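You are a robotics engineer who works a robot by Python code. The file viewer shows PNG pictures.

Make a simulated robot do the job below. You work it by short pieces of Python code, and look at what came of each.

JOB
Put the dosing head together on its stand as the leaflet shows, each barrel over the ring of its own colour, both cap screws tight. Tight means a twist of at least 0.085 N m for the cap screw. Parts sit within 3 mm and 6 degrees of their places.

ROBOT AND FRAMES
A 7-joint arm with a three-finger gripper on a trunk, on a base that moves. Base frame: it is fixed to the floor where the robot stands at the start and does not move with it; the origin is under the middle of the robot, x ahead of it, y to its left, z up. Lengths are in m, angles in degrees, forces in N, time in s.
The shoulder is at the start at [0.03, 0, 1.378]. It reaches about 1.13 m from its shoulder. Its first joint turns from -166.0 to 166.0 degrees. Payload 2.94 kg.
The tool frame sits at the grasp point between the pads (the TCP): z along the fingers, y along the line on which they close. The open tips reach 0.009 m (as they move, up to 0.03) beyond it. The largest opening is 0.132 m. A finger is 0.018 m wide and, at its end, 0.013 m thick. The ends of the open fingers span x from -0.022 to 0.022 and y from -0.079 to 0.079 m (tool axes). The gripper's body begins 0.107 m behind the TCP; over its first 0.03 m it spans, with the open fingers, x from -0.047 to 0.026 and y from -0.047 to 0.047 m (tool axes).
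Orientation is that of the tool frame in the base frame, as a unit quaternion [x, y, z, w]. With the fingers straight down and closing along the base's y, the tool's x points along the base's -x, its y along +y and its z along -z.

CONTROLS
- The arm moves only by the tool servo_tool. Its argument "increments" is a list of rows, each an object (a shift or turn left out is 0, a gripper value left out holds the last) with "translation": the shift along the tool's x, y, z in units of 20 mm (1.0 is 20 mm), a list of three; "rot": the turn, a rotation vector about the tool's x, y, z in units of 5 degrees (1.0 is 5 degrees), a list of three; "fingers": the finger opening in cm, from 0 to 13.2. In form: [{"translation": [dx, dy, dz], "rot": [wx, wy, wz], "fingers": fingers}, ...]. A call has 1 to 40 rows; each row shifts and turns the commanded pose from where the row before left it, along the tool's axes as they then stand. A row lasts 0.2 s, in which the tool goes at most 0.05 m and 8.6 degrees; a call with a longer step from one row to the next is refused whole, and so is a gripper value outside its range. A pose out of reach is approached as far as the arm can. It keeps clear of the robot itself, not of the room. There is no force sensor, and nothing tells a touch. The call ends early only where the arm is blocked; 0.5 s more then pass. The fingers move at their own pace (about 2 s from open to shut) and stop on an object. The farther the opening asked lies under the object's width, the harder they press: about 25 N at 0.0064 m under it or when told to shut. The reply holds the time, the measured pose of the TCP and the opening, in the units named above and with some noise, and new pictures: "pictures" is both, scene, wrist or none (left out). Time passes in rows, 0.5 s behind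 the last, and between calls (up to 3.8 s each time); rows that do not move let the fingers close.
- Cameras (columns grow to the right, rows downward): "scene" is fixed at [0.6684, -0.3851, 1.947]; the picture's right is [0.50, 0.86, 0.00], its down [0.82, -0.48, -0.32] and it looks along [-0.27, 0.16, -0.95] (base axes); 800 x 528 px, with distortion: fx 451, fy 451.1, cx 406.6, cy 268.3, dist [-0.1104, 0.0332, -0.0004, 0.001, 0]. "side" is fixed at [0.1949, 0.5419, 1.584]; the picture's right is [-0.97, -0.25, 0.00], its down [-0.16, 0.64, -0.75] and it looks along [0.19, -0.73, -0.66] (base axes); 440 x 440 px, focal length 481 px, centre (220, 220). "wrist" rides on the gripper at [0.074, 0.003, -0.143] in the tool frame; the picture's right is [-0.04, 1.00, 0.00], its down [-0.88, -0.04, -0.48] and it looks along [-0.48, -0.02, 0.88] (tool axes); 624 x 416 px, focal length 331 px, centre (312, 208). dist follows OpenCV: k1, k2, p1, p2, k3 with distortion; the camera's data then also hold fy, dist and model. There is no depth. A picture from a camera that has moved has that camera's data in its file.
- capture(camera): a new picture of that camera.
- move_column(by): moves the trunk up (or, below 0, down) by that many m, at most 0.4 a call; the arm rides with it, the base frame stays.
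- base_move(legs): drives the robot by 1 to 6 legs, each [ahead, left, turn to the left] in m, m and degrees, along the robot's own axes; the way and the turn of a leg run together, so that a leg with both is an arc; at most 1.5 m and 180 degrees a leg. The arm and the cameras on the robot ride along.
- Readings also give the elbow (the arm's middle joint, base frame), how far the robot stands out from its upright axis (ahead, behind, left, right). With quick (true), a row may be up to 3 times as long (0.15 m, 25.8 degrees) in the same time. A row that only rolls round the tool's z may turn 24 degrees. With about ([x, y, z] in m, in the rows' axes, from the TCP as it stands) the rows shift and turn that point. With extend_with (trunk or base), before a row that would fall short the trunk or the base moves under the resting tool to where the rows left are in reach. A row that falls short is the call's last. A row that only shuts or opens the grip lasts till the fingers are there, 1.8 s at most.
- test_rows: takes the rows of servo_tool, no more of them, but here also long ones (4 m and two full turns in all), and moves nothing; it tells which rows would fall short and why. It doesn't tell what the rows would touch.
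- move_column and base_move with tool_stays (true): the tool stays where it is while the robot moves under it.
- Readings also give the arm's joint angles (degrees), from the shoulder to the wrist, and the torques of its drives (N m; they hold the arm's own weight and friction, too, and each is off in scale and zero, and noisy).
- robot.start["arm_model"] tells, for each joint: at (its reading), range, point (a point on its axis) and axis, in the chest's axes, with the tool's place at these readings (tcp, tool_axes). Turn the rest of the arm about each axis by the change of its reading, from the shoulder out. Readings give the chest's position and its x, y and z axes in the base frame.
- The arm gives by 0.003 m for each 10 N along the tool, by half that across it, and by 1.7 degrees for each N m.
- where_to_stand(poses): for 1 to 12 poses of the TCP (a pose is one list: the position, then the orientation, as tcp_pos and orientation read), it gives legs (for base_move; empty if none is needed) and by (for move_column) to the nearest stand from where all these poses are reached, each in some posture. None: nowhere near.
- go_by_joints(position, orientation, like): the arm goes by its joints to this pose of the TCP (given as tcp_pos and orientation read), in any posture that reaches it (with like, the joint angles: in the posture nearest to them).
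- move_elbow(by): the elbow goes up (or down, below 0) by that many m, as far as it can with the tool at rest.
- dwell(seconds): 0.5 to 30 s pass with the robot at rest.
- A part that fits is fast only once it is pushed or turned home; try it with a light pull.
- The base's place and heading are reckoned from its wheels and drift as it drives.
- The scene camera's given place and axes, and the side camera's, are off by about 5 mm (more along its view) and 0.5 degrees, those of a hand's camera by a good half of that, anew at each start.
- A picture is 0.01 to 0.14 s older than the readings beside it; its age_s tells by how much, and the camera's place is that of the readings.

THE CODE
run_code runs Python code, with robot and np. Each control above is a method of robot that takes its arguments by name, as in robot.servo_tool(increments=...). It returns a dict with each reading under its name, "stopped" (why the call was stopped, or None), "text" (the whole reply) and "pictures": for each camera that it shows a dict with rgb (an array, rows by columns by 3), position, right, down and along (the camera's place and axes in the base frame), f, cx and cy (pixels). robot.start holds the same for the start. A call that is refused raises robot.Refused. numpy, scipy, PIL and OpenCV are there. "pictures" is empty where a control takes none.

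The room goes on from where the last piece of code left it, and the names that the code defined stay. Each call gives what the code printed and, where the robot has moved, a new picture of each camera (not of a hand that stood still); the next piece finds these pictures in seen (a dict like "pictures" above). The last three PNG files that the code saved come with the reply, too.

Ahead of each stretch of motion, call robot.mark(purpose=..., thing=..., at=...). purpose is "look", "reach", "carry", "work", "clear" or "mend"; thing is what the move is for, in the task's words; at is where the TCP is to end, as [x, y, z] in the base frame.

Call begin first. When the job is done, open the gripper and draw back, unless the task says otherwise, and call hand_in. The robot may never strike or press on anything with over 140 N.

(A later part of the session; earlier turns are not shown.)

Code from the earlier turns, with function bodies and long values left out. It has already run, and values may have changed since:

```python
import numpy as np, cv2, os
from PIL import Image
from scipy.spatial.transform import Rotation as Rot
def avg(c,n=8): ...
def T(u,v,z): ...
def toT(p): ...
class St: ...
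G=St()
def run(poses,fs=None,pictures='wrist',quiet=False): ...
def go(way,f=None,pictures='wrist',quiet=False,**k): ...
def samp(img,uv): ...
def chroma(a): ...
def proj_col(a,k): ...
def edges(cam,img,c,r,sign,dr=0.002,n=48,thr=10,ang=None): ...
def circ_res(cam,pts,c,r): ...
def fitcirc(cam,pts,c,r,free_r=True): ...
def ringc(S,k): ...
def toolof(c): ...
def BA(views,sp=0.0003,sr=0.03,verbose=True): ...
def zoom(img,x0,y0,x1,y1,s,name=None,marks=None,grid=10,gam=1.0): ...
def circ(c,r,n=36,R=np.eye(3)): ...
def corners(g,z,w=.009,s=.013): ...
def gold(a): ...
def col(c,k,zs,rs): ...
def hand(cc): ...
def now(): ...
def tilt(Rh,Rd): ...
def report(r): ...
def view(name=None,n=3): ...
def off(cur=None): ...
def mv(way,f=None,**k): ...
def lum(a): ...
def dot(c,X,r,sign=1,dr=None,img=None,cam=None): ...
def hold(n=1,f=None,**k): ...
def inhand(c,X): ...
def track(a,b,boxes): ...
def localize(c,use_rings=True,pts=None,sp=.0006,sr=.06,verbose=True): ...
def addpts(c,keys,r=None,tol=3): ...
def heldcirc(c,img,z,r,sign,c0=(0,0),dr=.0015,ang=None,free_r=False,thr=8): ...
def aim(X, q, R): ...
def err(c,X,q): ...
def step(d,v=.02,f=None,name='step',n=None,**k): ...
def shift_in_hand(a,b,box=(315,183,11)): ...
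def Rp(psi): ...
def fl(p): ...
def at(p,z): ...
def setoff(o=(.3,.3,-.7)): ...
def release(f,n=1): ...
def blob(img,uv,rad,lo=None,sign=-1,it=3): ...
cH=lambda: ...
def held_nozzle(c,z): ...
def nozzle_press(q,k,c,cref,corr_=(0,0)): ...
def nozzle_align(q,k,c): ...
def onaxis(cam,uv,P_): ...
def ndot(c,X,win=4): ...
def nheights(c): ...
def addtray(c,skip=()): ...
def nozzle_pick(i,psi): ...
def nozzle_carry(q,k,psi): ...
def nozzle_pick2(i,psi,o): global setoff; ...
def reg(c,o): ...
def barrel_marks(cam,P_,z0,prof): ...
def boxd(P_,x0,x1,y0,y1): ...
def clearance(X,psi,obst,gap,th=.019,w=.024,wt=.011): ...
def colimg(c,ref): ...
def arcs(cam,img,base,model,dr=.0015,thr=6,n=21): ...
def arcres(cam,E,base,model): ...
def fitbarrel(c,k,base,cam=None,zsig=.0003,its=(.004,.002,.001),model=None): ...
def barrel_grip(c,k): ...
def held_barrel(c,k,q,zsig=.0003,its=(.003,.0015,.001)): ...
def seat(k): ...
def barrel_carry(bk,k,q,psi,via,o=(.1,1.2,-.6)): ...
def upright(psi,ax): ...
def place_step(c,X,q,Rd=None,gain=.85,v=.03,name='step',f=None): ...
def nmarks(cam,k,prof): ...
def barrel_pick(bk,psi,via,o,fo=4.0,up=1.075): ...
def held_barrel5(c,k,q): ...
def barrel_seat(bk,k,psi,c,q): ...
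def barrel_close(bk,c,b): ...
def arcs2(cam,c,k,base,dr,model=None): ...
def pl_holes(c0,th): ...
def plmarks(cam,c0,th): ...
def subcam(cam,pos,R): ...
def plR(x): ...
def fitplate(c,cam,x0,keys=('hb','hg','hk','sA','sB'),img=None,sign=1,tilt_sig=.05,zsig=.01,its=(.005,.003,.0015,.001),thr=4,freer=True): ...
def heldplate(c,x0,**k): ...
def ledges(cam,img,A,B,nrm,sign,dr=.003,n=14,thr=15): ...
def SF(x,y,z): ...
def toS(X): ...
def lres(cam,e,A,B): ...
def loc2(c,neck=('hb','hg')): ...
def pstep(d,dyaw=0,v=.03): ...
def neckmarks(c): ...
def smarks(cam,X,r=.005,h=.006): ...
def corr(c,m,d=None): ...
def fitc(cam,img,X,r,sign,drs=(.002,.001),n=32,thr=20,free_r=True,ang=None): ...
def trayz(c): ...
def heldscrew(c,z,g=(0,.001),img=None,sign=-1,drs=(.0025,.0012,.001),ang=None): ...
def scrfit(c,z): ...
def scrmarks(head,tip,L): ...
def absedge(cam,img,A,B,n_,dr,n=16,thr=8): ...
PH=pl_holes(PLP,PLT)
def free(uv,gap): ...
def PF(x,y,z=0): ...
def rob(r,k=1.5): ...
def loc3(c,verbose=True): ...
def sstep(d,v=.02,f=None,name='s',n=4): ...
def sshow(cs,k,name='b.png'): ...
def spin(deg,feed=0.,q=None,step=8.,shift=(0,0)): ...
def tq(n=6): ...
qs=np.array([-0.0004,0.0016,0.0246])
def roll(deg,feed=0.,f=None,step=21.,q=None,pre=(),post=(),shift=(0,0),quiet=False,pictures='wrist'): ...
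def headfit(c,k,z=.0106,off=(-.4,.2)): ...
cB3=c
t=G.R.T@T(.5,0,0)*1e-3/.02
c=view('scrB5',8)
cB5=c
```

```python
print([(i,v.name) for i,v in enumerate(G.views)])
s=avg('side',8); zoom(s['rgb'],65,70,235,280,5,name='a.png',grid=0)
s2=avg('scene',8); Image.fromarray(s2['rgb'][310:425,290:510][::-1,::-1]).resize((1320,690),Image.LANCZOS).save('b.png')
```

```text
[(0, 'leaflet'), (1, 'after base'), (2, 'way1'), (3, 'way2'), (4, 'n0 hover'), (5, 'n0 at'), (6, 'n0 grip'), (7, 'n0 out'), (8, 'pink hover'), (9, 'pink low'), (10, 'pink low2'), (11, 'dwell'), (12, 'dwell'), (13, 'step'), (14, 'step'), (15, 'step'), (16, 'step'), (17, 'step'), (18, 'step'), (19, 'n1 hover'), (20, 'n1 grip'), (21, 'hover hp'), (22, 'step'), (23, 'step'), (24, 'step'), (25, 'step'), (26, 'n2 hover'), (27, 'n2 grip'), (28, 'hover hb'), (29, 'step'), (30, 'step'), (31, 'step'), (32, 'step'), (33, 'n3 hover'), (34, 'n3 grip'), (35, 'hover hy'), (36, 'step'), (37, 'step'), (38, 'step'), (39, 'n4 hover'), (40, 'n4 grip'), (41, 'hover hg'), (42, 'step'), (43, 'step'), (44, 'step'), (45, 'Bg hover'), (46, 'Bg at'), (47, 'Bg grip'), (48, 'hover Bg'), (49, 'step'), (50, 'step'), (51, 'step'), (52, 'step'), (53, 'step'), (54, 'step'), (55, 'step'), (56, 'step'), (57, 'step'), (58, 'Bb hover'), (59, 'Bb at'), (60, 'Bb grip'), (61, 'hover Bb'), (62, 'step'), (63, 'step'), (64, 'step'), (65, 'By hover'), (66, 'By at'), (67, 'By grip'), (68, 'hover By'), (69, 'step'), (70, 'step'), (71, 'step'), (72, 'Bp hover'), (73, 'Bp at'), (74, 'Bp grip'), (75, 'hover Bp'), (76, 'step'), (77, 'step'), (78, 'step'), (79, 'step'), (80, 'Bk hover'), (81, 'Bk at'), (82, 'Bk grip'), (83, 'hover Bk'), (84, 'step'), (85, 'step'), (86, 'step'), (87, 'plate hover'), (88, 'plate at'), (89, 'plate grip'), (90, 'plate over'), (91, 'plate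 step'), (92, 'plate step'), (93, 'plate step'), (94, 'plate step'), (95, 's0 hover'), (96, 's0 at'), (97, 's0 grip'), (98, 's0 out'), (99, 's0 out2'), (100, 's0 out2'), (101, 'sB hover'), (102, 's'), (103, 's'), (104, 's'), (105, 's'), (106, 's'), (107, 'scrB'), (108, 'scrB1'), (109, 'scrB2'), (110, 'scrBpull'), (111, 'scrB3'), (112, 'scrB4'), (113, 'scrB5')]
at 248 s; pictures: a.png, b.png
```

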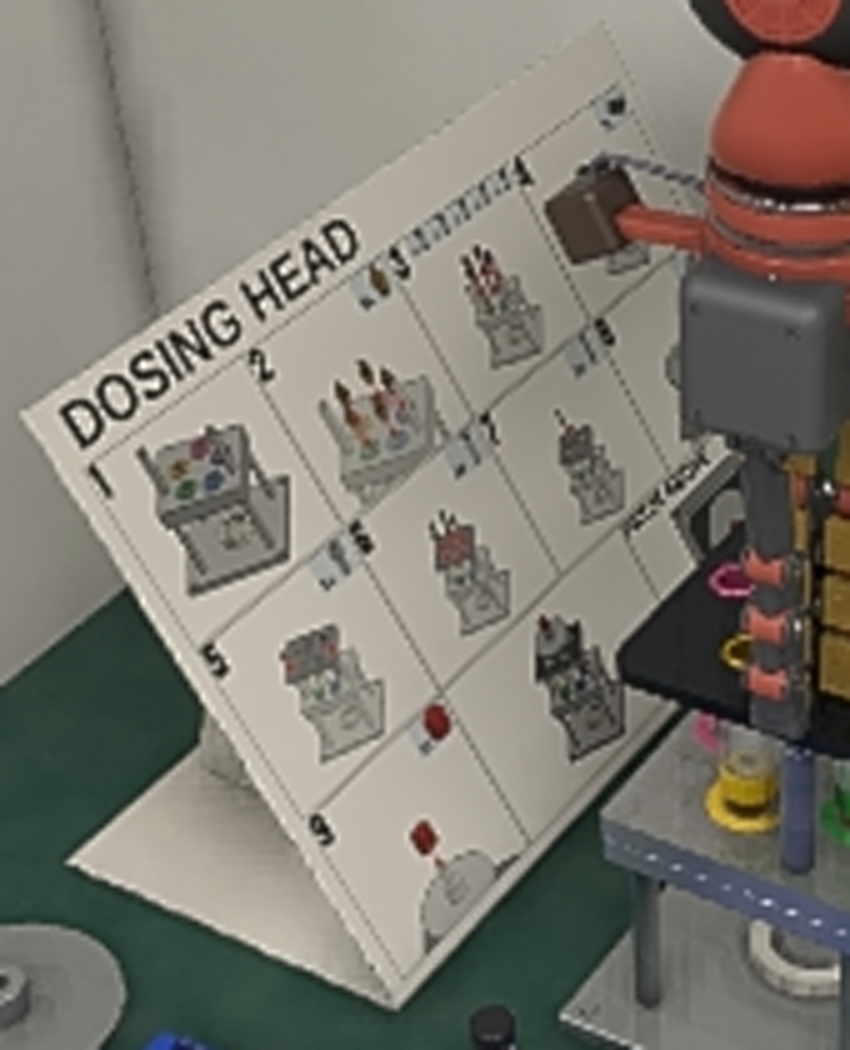

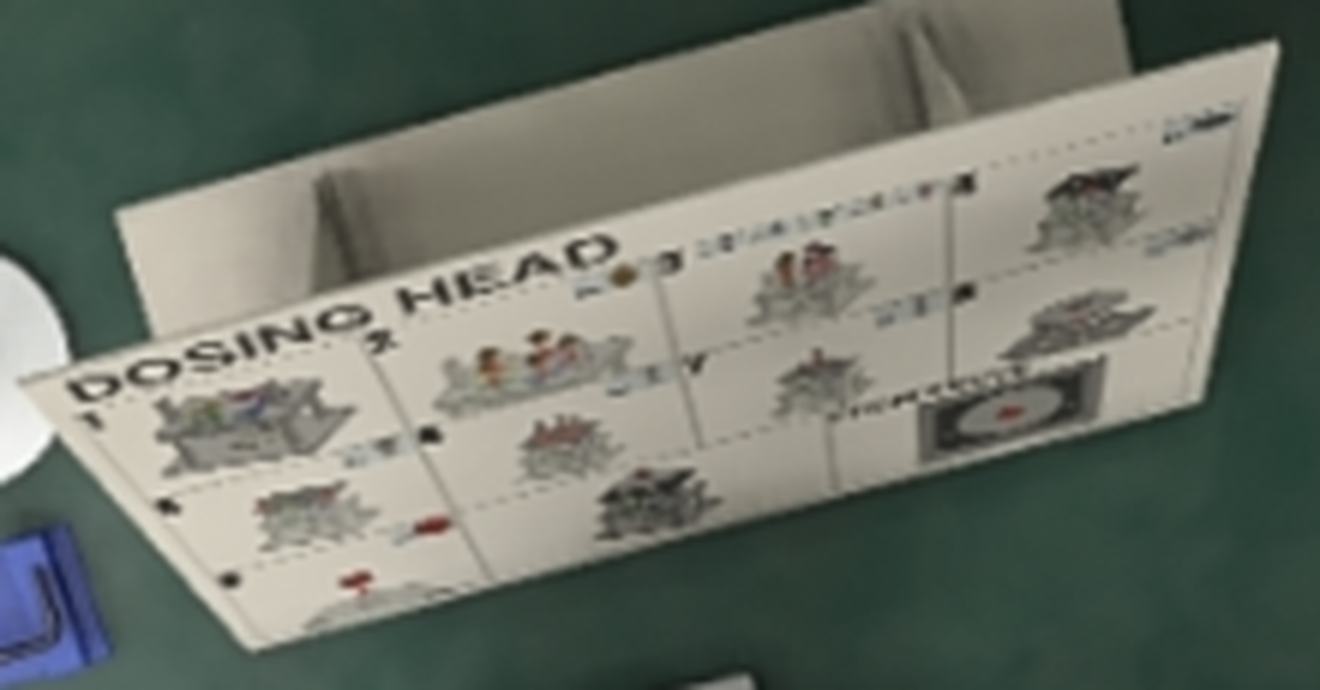

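```python
def stroke(k,down=0.,feed=.9,deg=334,shift=(0,0),back=True,name='first cap screw'):
    robot.mark(purpose='work',thing=name,at=[float(x) for x in G.p-[0,0,(down+feed)*1e-3]])
    t=G.R.T@T(shift[0],shift[1],-down)*1e-3/.02
    pre=([{'translation':[float(x) for x in t]}] if np.linalg.norm(t)>1e-4 else [])+[{'fingers':0.},{'fingers':0.}]
    r=roll(deg,feed=feed,pre=pre); c1=view('end of stroke',4); loc3(c1)
    return c1
def windback(k,deg=334,name='first cap screw',up=0.):
    robot.mark(purpose='work',thing=name+' (wind back for the next turn)',at=[float(x) for x in G.p])
    r=roll(-deg,feed=-up,pre=[{'fingers':2.0}]); c=view('wound back',8); loc3(c); err(c,PH[k],qs); headfit(c,k); return c
c1=stroke('sB',down=1.6)
if abs(G.last['joint torques'][6]+.03)<.13 and not G.last['stopped']:
    cB6=c=windback('sB')
    Image.fromarray(np.hstack([zoom(k.rgb,302,160,334,196,12,gam=.7) for k in (cB5,c1,c)])).save('b.png')
```

```text
t=253.5 stop=None hand=[ 0.3736 -0.0348  1.033 ] hand-cmd=[-0.9 -1.2 -0.1] rot=[-0.16  0.19 -0.21] tiltz=[ 0.01 -0.01] read-hand=[-0.3  0.6 -0.5] gap=0.0064 q=[-2.8, -12.0, 34.9, 121.6, -0.1, 35.3, 167.9] tau=[-0.89, -13.32, -16.81, -10.03, 0.41, -0.06, -0.15]
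loc3 {'F': 0, 'Bk': 24, 'L': 17, 'R': 17} {'hk': 24, 'hy': 24, 'hb': 13, 'hp': 24, 'sA': 16} d [0.41 0.17 0.37] [ 0.07 -0.13  0.01] med 0.55 hand [ 0.3743 -0.0344  1.0332] tilt [0.12 0.09] hand-cmd [-0.25 -0.84  0.07]
t=258.3 stop=None hand=[ 0.3761 -0.0325  1.0329] hand-cmd=[ 0.8  1.  -0.2] rot=[0.1  0.36 0.19] tiltz=[-0.16  0.25] read-hand=[-1.3  0.9  0.5] gap=0.0198 q=[-2.6, -11.7, 35.0, 121.2, 0.5, 35.6, -167.2] tau=[0.97, -11.59, -15.95, -10.17, 0.0, -0.22, 0.0]
loc3 {'F': 10, 'Bk': 24, 'L': 17, 'R': 15} {'hk': 24, 'hy': 22, 'hb': 24, 'hp': 24, 'sA': 16} d [-0.97 -0.9   0.49] [ 0.02 -0.12  0.04] med 0.68 hand [ 0.3754 -0.0333  1.0332] tilt [-0.04  0.3 ] hand-cmd [0.12 0.15 0.12]
part-target mm [-0.11  1.11  7.41]
head [ 0.56  0.48 10.6 ] r 4.49 rms 0.1 px [318.67 182.89] z on axis 8.4 miss px [-0.4   0.03]
at 258 s; pictures: scene, wrist, side, b.png
```

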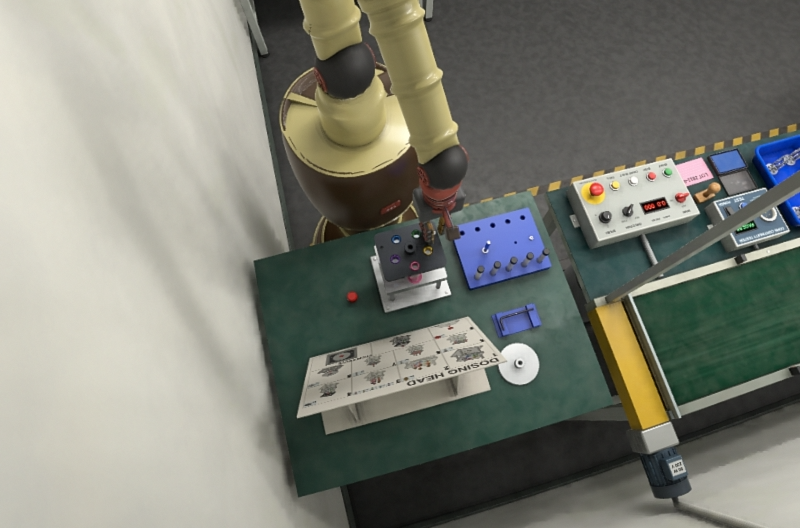

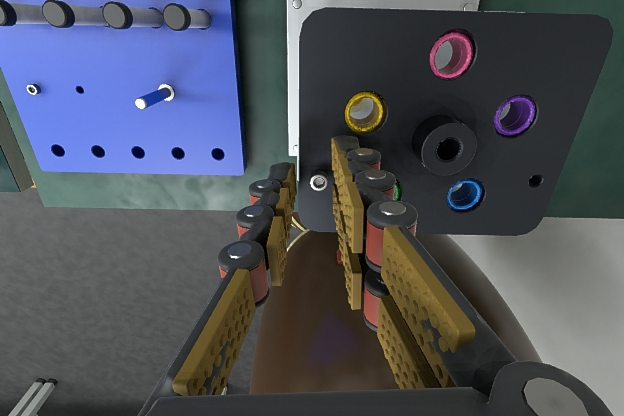

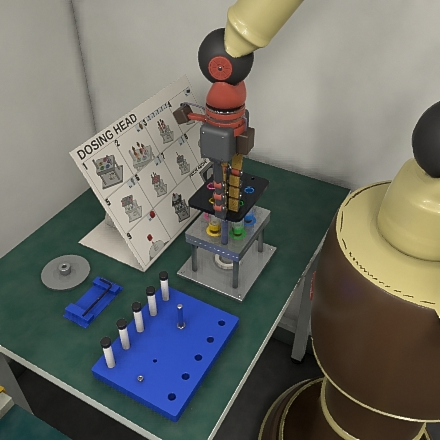

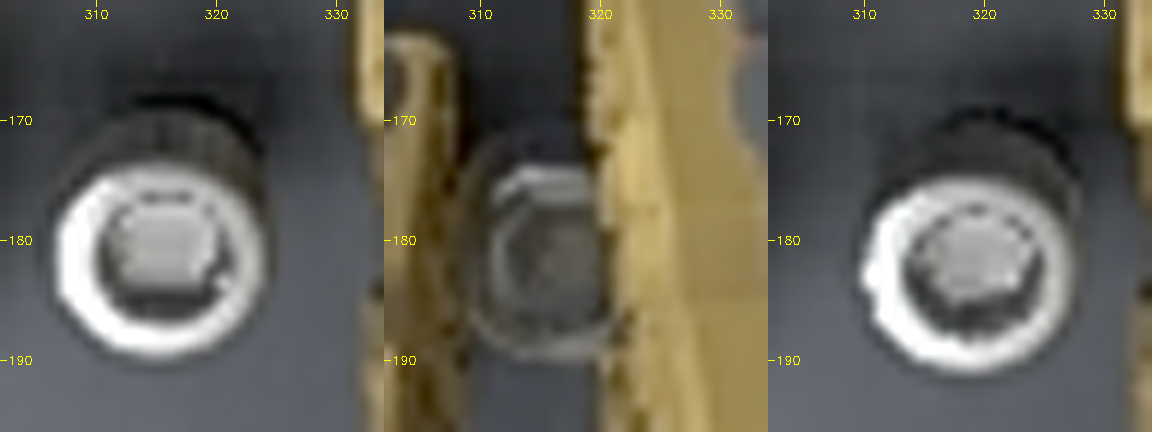

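```python
c1=stroke('sB',down=0.1,feed=.8)
if G.last['joint torques'][6]<.09 and not G.last['stopped']:
    cB7=c=windback('sB',up=.8)
    Image.fromarray(np.hstack([zoom(k.rgb,302,160,334,196,12,gam=.7) for k in (cB6,c1,c)])).save('b.png')
```

```text
t=263.9 stop=None hand=[ 0.3741 -0.0354  1.0328] hand-cmd=[-0.4 -1.9  0.6] rot=[-0.21  0.11 -0.09] tiltz=[ 0.09 -0.06] read-hand=[-0.4  1.5 -1.2] gap=0.0062 q=[-2.8, -11.8, 34.8, 121.6, -0.2, 35.3, 167.9] tau=[-0.01, -12.58, -16.82, -10.77, -0.15, -0.3, -0.06]
loc3 {'F': 0, 'Bk': 23, 'L': 16, 'R': 16} {'hk': 24, 'hy': 24, 'hb': 14, 'hp': 24, 'sA': 16} d [-0.08  0.76  0.16] [ 0.08 -0.11 -0.06] med 0.63 hand [ 0.3742 -0.0343  1.0328] tilt [0.18 0.05] hand-cmd [-0.35 -0.77  0.62]
t=268.8 stop=None hand=[ 0.3765 -0.0345  1.0338] hand-cmd=[ 1.2 -1.   0.8] rot=[-0.1  -0.17  0.15] tiltz=[0.37 0.05] read-hand=[-1.9  1.9 -0.3] gap=0.02 q=[-2.8, -12.0, 34.9, 121.5, -0.1, 35.2, -166.5] tau=[-0.22, -12.63, -15.64, -9.61, -0.01, -0.16, 0.03]
loc3 {'F': 10, 'Bk': 24, 'L': 17, 'R': 15} {'hk': 24, 'hy': 21, 'hb': 24, 'hp': 24, 'sA': 16} d [-0.74  0.49  0.27] [ 0.07 -0.14 -0.  ] med 0.62 hand [ 0.376  -0.0337  1.0339] tilt [0.49 0.15] hand-cmd [ 0.74 -0.22  0.92]
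part-target mm [0.74 0.67 8.11]
head [ 0.91  0.52 10.6 ] r 4.48 rms 0.09 px [317.71 183.16] z on axis 7.6 miss px [-0.44  0.  ]
at 269 s; pictures: scene, wrist, side, b.png
```

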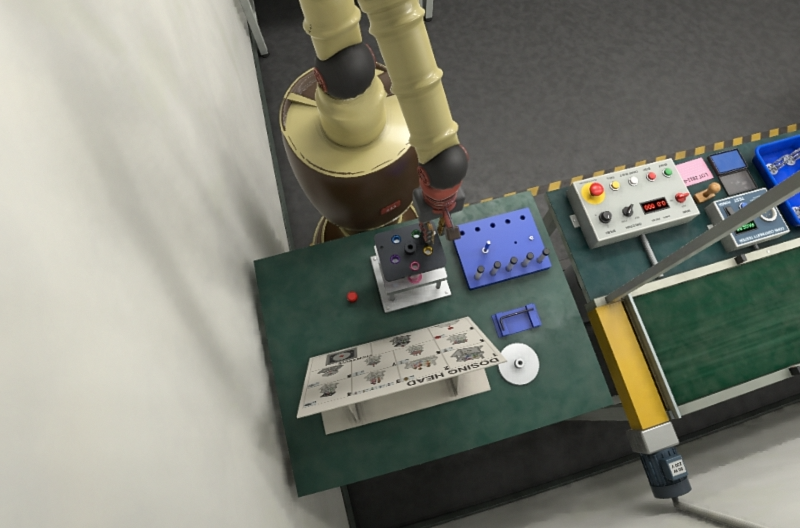

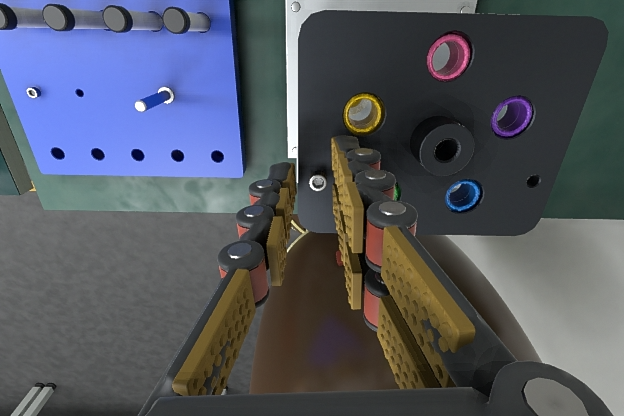

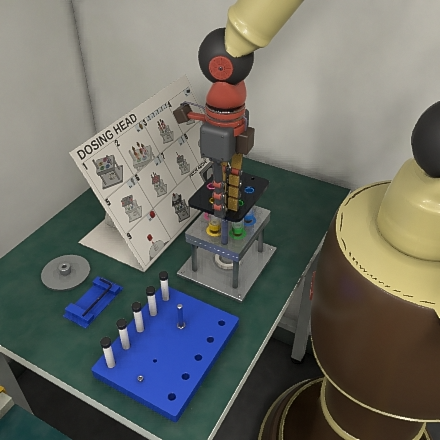

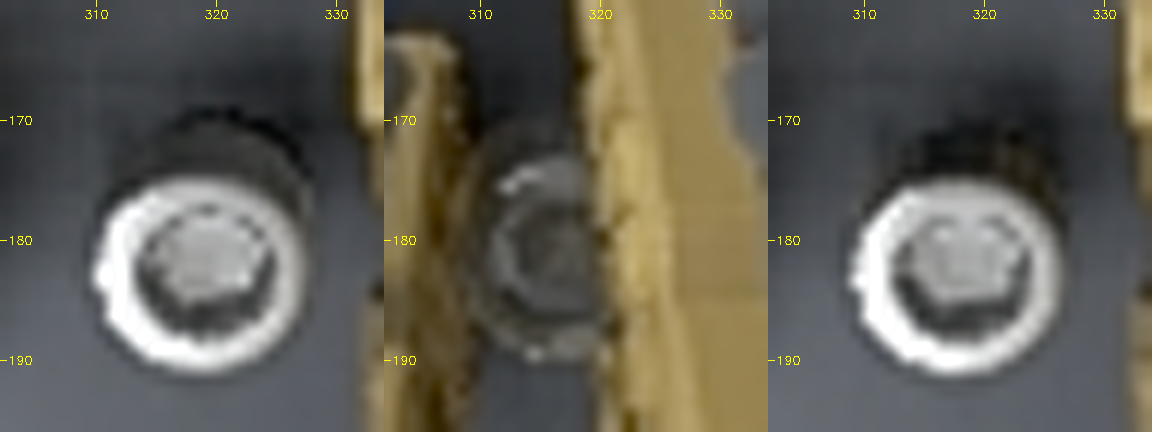

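```python
c1=stroke('sB',down=0.3,feed=.6)
if G.last['joint torques'][6]<.07 and not G.last['stopped']:
    cB8=c=windback('sB',up=.3)
    Image.fromarray(np.hstack([zoom(k.rgb,302,160,334,196,12,gam=.7) for k in (cB7,c1,c)])).save('b.png')
```

```text
t=274.0 stop=None hand=[ 0.3745 -0.0347  1.0328] hand-cmd=[-0.1 -1.2  0.7] rot=[-0.2   0.02 -0.15] tiltz=[ 0.18 -0.05] read-hand=[-0.4 -0.  -0.2] gap=0.005 q=[-2.8, -11.7, 34.6, 121.7, -0.2, 35.2, 167.8] tau=[0.36, -12.52, -16.59, -10.66, 0.1, -0.74, -0.01]
loc3 {'F': 0, 'Bk': 14, 'L': 16, 'R': 16} {'hk': 24, 'hy': 24, 'hb': 14, 'hp': 24, 'sA': 16} d [-0.26  0.5   0.21] [ 0.11 -0.05  0.05] med 0.51 hand [ 0.3743 -0.034   1.0329] tilt [0.2  0.07] hand-cmd [-0.28 -0.47  0.82]
t=278.9 stop=None hand=[ 0.3745 -0.0334  1.0318] hand-cmd=[-0.8  0.1 -0.6] rot=[-0.28  0.07  0.11] tiltz=[ 0.13 -0.13] read-hand=[ 0.5 -0.4  1.7] gap=0.0201 q=[-2.8, -11.6, 34.7, 121.5, -0.2, 35.4, -166.4] tau=[0.86, -11.79, -15.62, -10.0, 0.03, -0.36, -0.05]
loc3 {'F': 10, 'Bk': 23, 'L': 18, 'R': 15} {'hk': 24, 'hy': 22, 'hb': 24, 'hp': 24, 'sA': 16} d [ 0.61 -0.7   1.2 ] [ 0.04 -0.09 -0.05] med 0.52 hand [ 0.3752 -0.0339  1.0329] tilt [ 0.21 -0.06] hand-cmd [-0.06 -0.36  0.51]
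part-target mm [-0.18  0.44  7.11]
head [ 1.42  0.69 10.6 ] r 4.44 rms 0.08 px [317.08 181.43] z on axis 6.4 miss px [-0.68  0.01]
at 279 s; pictures: scene, wrist, side, b.png
```

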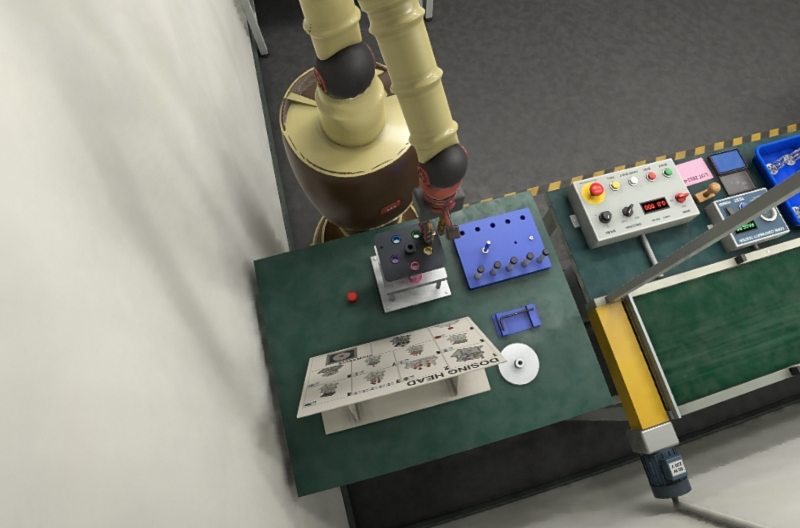

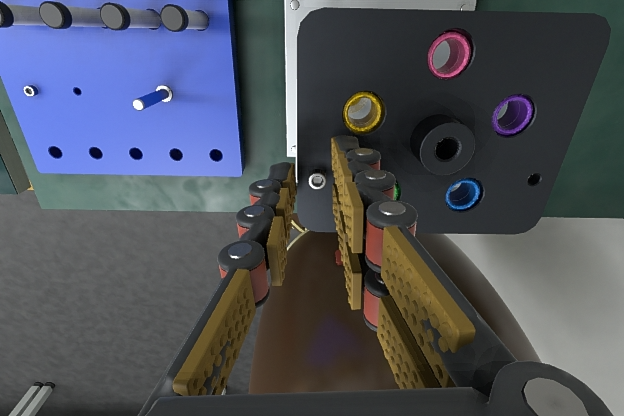

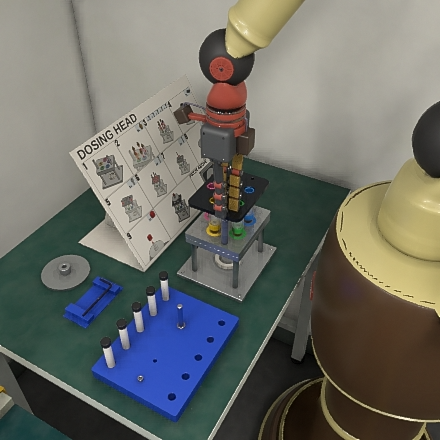

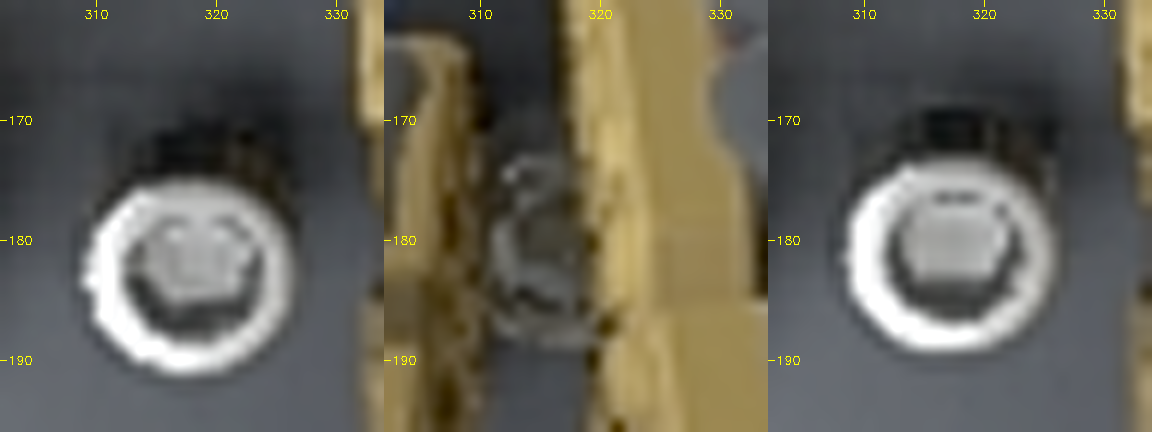

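```python
robot.mark(purpose='work',thing='first cap screw (tighten)',at=[float(x) for x in G.p-[0,0,.0009]])
t=G.R.T@T(0,0,-.9)*1e-3/.02
pre=[{'translation':[float(x) for x in t]},{'fingers':0.},{'fingers':0.}]
tot=0
for i in range(4):
    r=roll(83,pre=pre if i==0 else (),step=23,quiet=True); tot+=83
    c=view('tighten',3); p,R=loc3(c,False)
    print(tot,r['time'],r['stopped'],'gap',r['finger_gap'],'J7',r['joint angles'][6],r['joint torques'],toT(p),np.round(toT(p-G.p)*1e3,2),'rot',tilt(R,G.R))
    if r['joint torques'][6]>.08 or r['stopped']: break
zoom(c.rgb,280,140,350,210,11,name='b.png',gam=.55)
```

```text
83 281.6 None gap 0.0059 J7 -83.8 [0.77, -12.51, -16.18, -11.18, -0.01, -0.89, 0.02] [ 0.3765 -0.036   1.0327] [-0.14 -0.81  1.23] rot [-0.37  0.28 -0.09]
166 282.9 None gap 0.0 J7 -1.2 [-1.66, -11.65, -15.61, -10.5, 1.11, -0.39, -0.04] [ 0.3764 -0.0409  1.032 ] [ 1.3  -4.16  0.54] rot [-0.01  0.27 -0.23]
249 284.4 None gap 0.0 J7 82.9 [-0.32, -9.88, -14.0, -9.85, 0.41, -1.38, -0.02] [ 0.3733 -0.0355  1.0357] [-0.13 -0.04  4.22] rot [-0.08  0.08 -0.4 ]
332 285.8 None gap 0.0 J7 166.1 [-0.08, -8.58, -12.13, -6.71, 0.29, 0.61, 0.03] [ 0.3767 -0.0349  1.0356] [ 2.18 -1.34  4.12] rot [-0.09 -0.27 -0.4 ]
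at 286 s; pictures: scene, wrist, side, b.png
```

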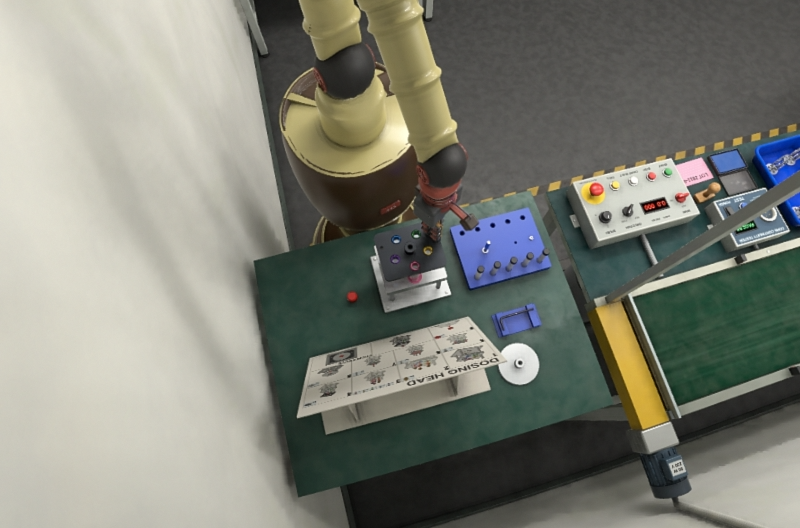

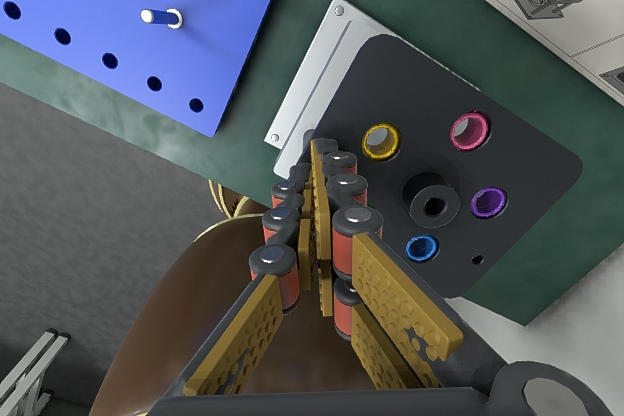

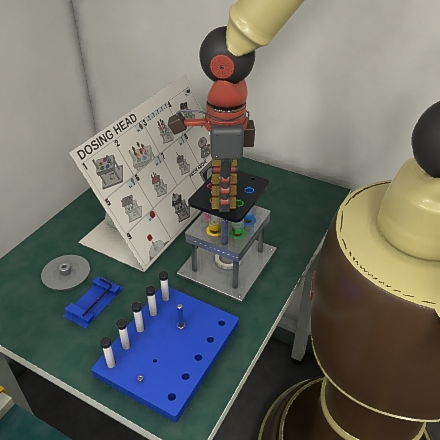

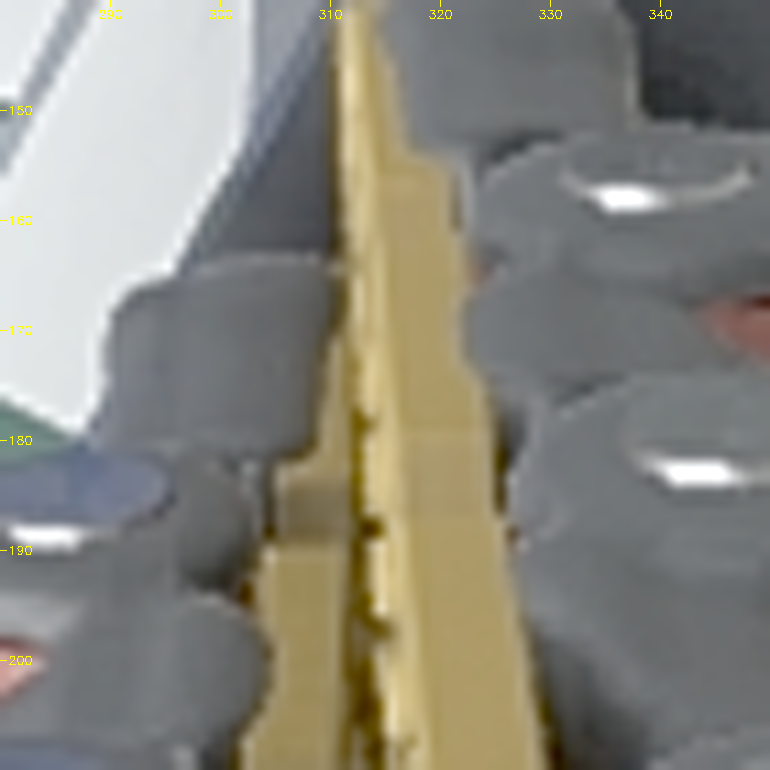

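```python
robot.mark(purpose='mend',thing='first cap screw (head slipped from the fingers)',at=[float(x) for x in G.p+[0,0,.005]])
t=G.R.T@T(0,0,2.5)*1e-3/.02
r=roll(-332,pre=[{'translation':[float(x) for x in t]},{'translation':[float(x) for x in t],'fingers':2.4},{'fingers':2.4}])
cB9=c=view('wound back',8); loc3(c); err(c,PH['sB'],qs); headfit(c,'sB')
Image.fromarray(np.hstack([zoom(k.rgb,302,160,334,196,16,gam=.7) for k in (cB8,c)])).save('b.png')
```

```text
t=290.4 stop=None hand=[ 0.3769 -0.0339  1.0359] hand-cmd=[ 1.6 -0.4 -0.6] rot=[-0.11 -0.14 -0.01] tiltz=[0.34 0.04] read-hand=[-1.4 -0.3  1.8] gap=0.0243 q=[-2.6, -12.1, 34.4, 121.7, -0.1, 35.6, -166.6] tau=[-0.42, -11.58, -15.71, -9.92, -0.03, 0.0, 0.01]
loc3 {'F': 9, 'Bk': 23, 'L': 18, 'R': 15} {'hk': 24, 'hy': 20, 'hb': 24, 'hp': 24, 'sA': 16} d [-0.33 -1.1   1.  ] [ 0.07  0.   -0.11] med 0.5 hand [ 0.3766 -0.0347  1.037 ] tilt [0.33 0.11] hand-cmd [ 1.27 -1.24  0.46]
part-target mm [ 1.19 -0.37 11.15]
head [ 1.54  0.78 10.6 ] r 4.47 rms 0.09 px [315.21 180.51] z on axis 6.05 miss px [-0.9   0.03]
at 290 s; pictures: scene, wrist, side, b.png
```

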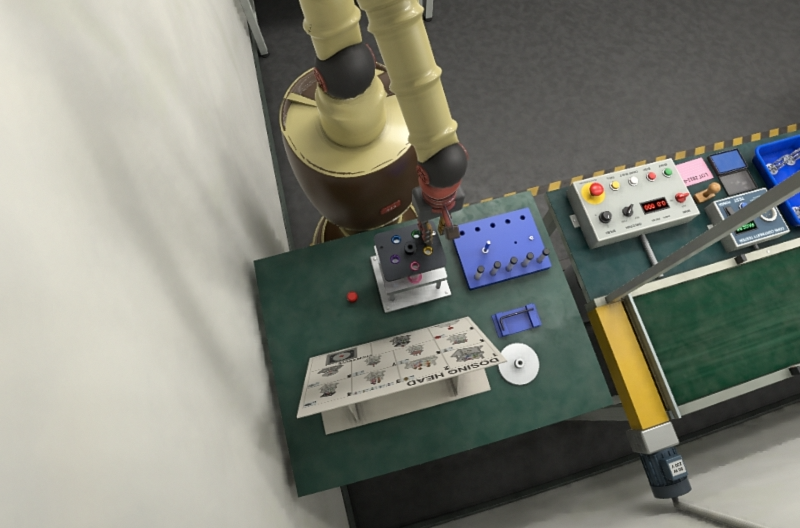

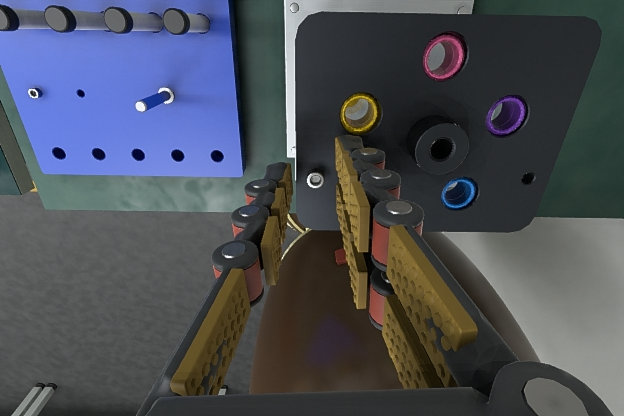

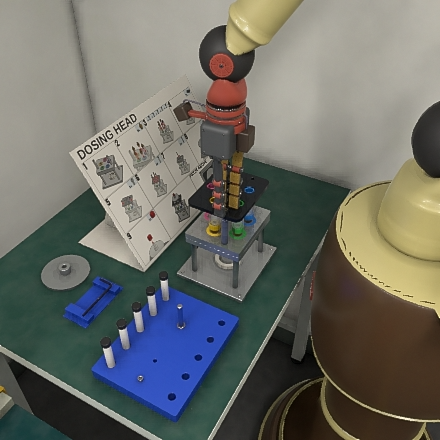

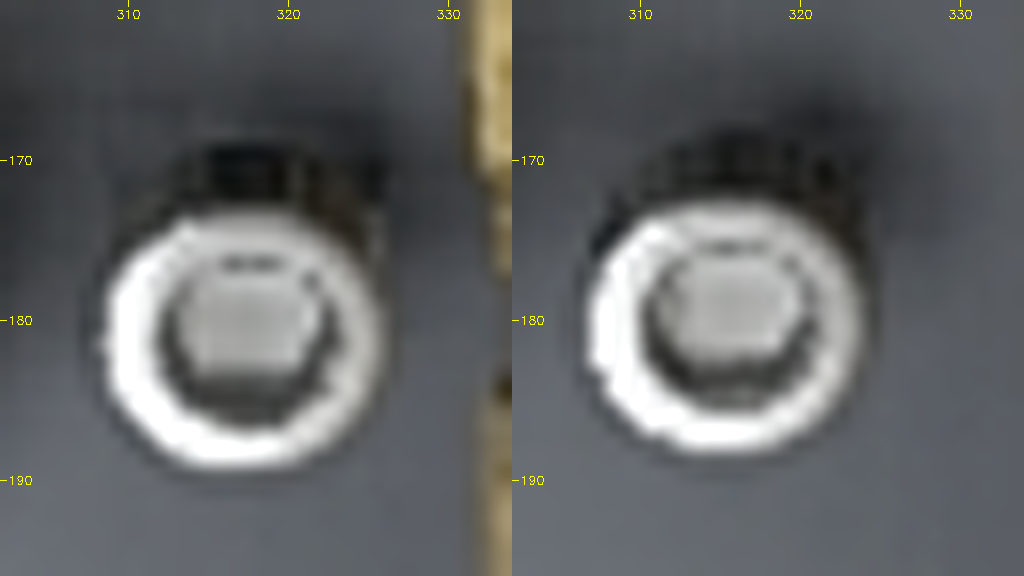

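```python
def headhand(c,k,z=.006):
    p,R=hand(c.cc); X=PH[k]+[0,0,z]; h=fitc(c.cc,lum(c.f32),X,.0045,-1,drs=(.003,.0012,.001)); q=R.T@(h[0]-p)
    print('head rel hole',np.round(toT(h[0]-PH[k])*1e3,2),'r',round(h[1]*1e3,2),'rms',round(h[2],2),'n',len(h[3]),'in hand',np.round(q*1e3,2)); return h[0],q
XB,q=headhand(c,'sB')
p,R=hand(c.cc)
qo=np.array([.0065,0,0])
tgt=XB-R@qo; tgt[2]=1.0312
print(toT(tgt),toT(tgt-p)*1e3)
cmd=tgt-T(.3,-.6,.3)*1e-3
robot.mark(purpose='reach',thing='first cap screw',at=[float(x) for x in cmd])
r=go([(cmd,None)],1.8,v=.02)
c=view('off-centre',6); loc3(c); headhand(c,'sB')
zoom(c.rgb,280,140,350,210,11,name='b.png',gam=.55)
```

```text
head rel hole [-0.45  0.69  6.  ] r 4.59 rms 0.09 n 32 in hand [-1.99  0.43 29.74]
[ 0.3683 -0.0357  1.0312] [-8.2702 -0.9668 -5.7552]
t=291.5 stop=None hand=[ 0.3687 -0.0353  1.0316] hand-cmd=[ 0.7 -0.2  0.7] rot=[-0.39 -0.09  0.08] tiltz=[ 0.29 -0.24] read-hand=[-1.  -0.6  1.2] gap=0.0178 q=[-2.9, -12.5, 34.8, 122.6, -0.4, 35.0, -166.1] tau=[-0.5, -10.57, -14.38, -8.55, 0.02, 0.2, 0.05]
loc3 {'F': 11, 'Bk': 0, 'L': 18, 'R': 16} {'hk': 24, 'hy': 24, 'hb': 24, 'hp': 24, 'sA': 16} d [ 0.34 -0.87  0.97] [ 0.14 -0.02 -0.04] med 0.66 hand [ 0.369  -0.0358  1.0326] tilt [ 0.27 -0.1 ] hand-cmd [ 0.96 -0.65  1.7 ]
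head rel hole [-0.49  0.74  6.  ] r 4.58 rms 0.07 n 32 in hand [ 5.69 -0.18 25.42]
at 292 s; pictures: scene, wrist, side, b.png
```

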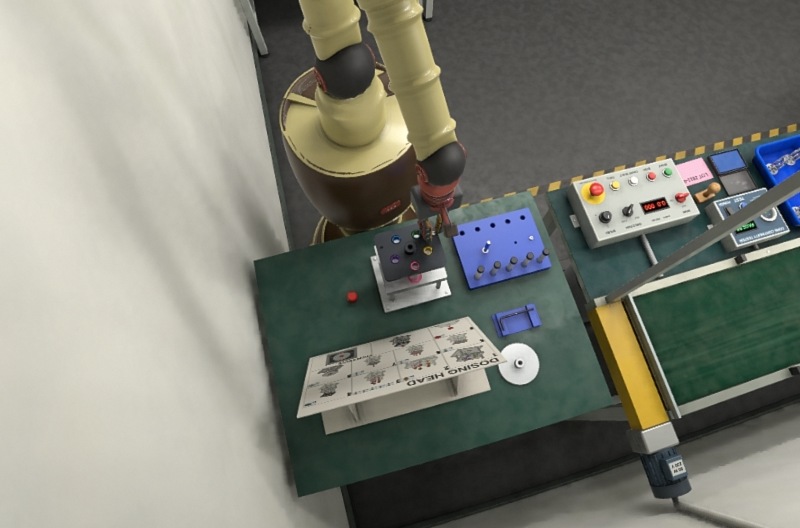

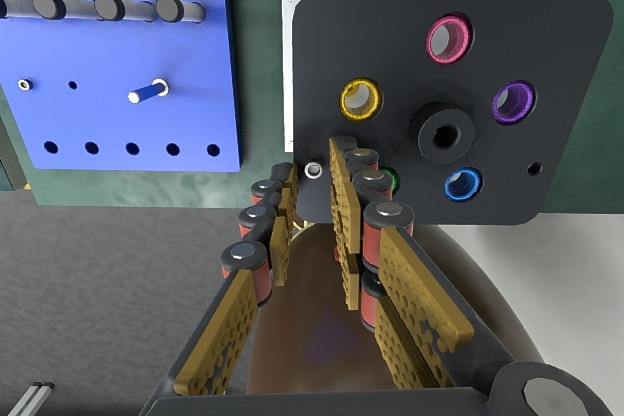

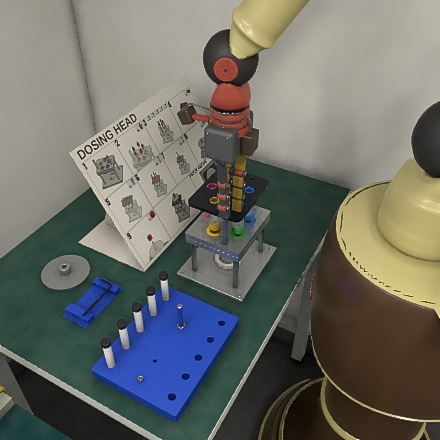

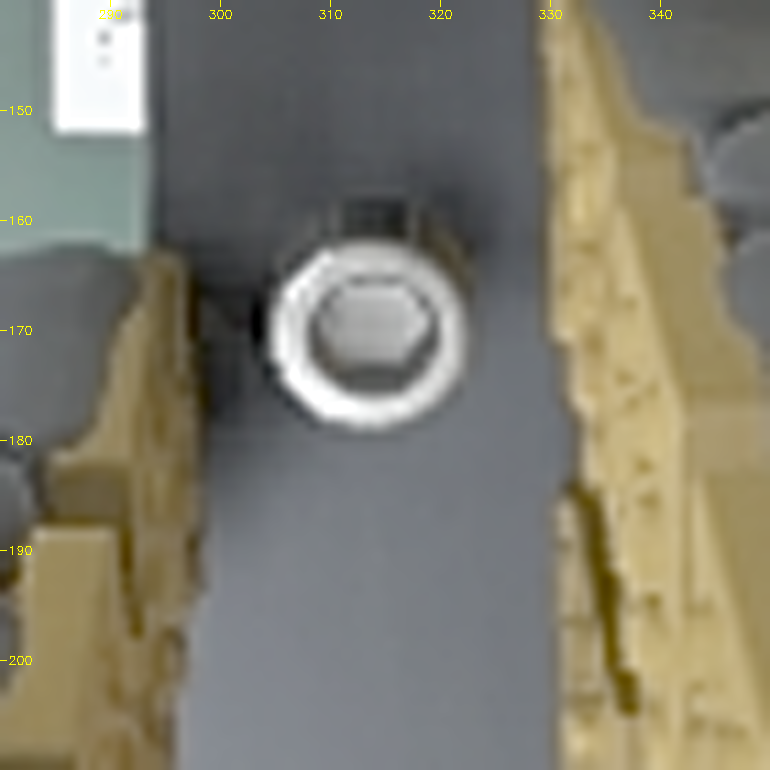

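```python
cB10=c
robot.mark(purpose='work',thing='first cap screw (tighten)',at=[float(x) for x in G.p+[0,0,.0019]])
p1=G.p+T(-.3,0,1.9)*1e-3
r=run([(p1,G.R),(p1,G.R),(p1,G.R)],[None,0.,0.])
c=view('off-centre grip',6); loc3(c)
zoom(c.rgb,280,130,350,200,11,name='b.png',gam=.55)
```

```text
t=292.8 stop=None hand=[ 0.3688 -0.0366  1.0337] hand-cmd=[ 1.1 -1.5  0.9] rot=[-0.   -0.01  0.14] tiltz=[0.21 0.15] read-hand=[-0.1  1.2  0.6] gap=0.0102 q=[-2.6, -12.7, 34.7, 122.7, 0.3, 35.0, -167.0] tau=[0.11, -11.98, -16.25, -9.76, -0.02, -0.19, 0.02]
loc3 {'F': 11, 'Bk': 0, 'L': 18, 'R': 17} {'hk': 24, 'hy': 24, 'hg': 9, 'hb': 24, 'hp': 24, 'sA': 16} d [ 0.14 -0.13  0.41] [ 0.16 -0.05 -0.09] med 0.57 hand [ 0.369  -0.0362  1.0341] tilt [0.21 0.32] hand-cmd [ 1.29 -1.07  1.3 ]
at 293 s; pictures: scene, wrist, side, b.png
```

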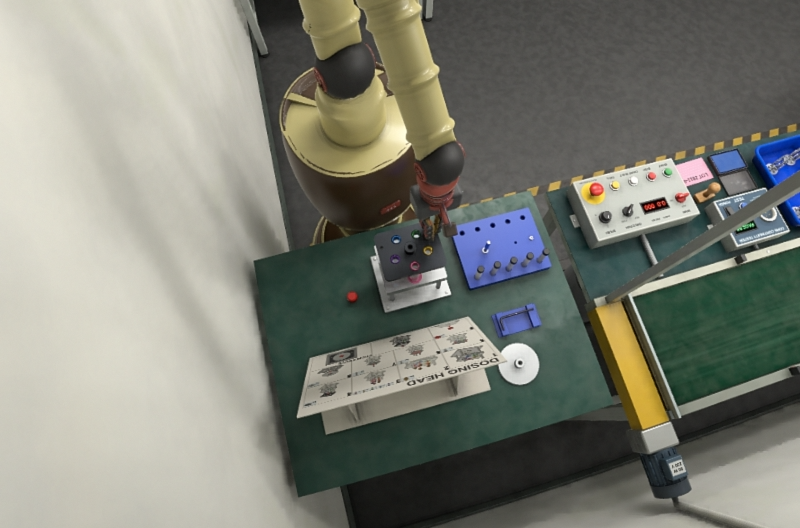

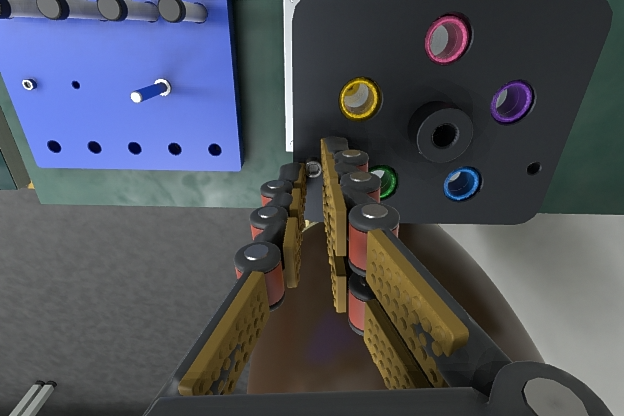

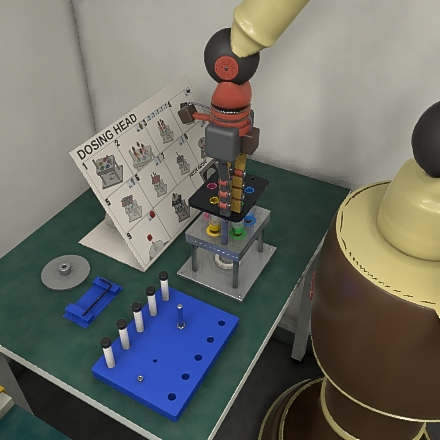

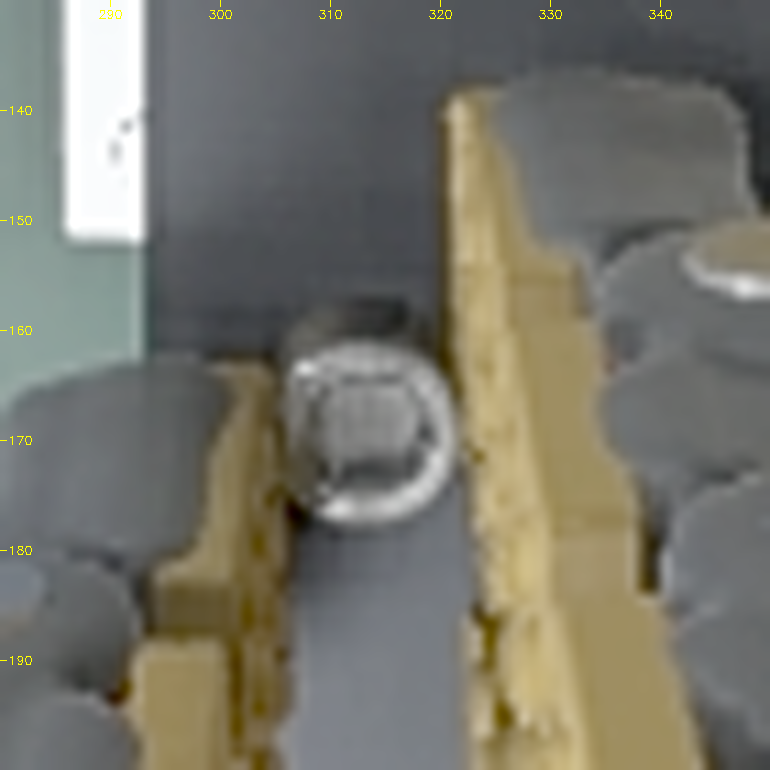

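```python
def reads(n=4):
    out=[]
    for i in range(n):
        r=robot.dwell(seconds=.5); out.append(r['joint torques']+[r['finger_gap']*1e3])
    out=np.array(out); print('J7',out[:,6],'mean',np.round(out.mean(0),3)); return out
z0=reads(3)
P=spin(20,1.0,q=(.0059,-.0002),step=7.)
r=run(P)
z1=reads(3)
c=view('off-centre twist',6); loc3(c)
Image.fromarray(np.hstack([zoom(k.rgb,298,150,330,186,16,gam=.6) for k in (G.views[-2],c)])).save('b.png')
```

```text
J7 [-0.06 -0.08  0.  ] mean [  0.067 -11.797 -16.053 -10.22    0.047  -0.217  -0.047  10.2  ]
t=295.4 stop=None hand=[ 0.3684 -0.0342  1.0332] hand-cmd=[ 0.5 -1.1  1.4] rot=[ 0.12 -0.26  0.07] tiltz=[0.46 0.27] read-hand=[-1.1  0.5  0.5] gap=0.0091 q=[-2.9, -12.9, 34.7, 122.8, 0.3, 34.8, -146.6] tau=[0.86, -11.74, -14.87, -8.3, -0.19, 0.47, -0.05]
J7 [-0.09 -0.01 -0.14] mean [  0.733 -11.12  -14.513  -7.627  -0.127   0.733  -0.08    9.1  ]
loc3 {'F': 7, 'Bk': 0, 'L': 9, 'R': 10} {'hk': 9, 'hy': 24, 'hg': 17, 'hb': 24, 'hp': 22, 'sA': 16} d [-0.21 -0.23  0.44] [ 0.08 -0.02 -0.07] med 0.64 hand [ 0.3682 -0.0342  1.0337] tilt [0.48 0.39] hand-cmd [ 0.33 -1.14  1.88]
at 297 s; pictures: scene, wrist, side, b.png
```

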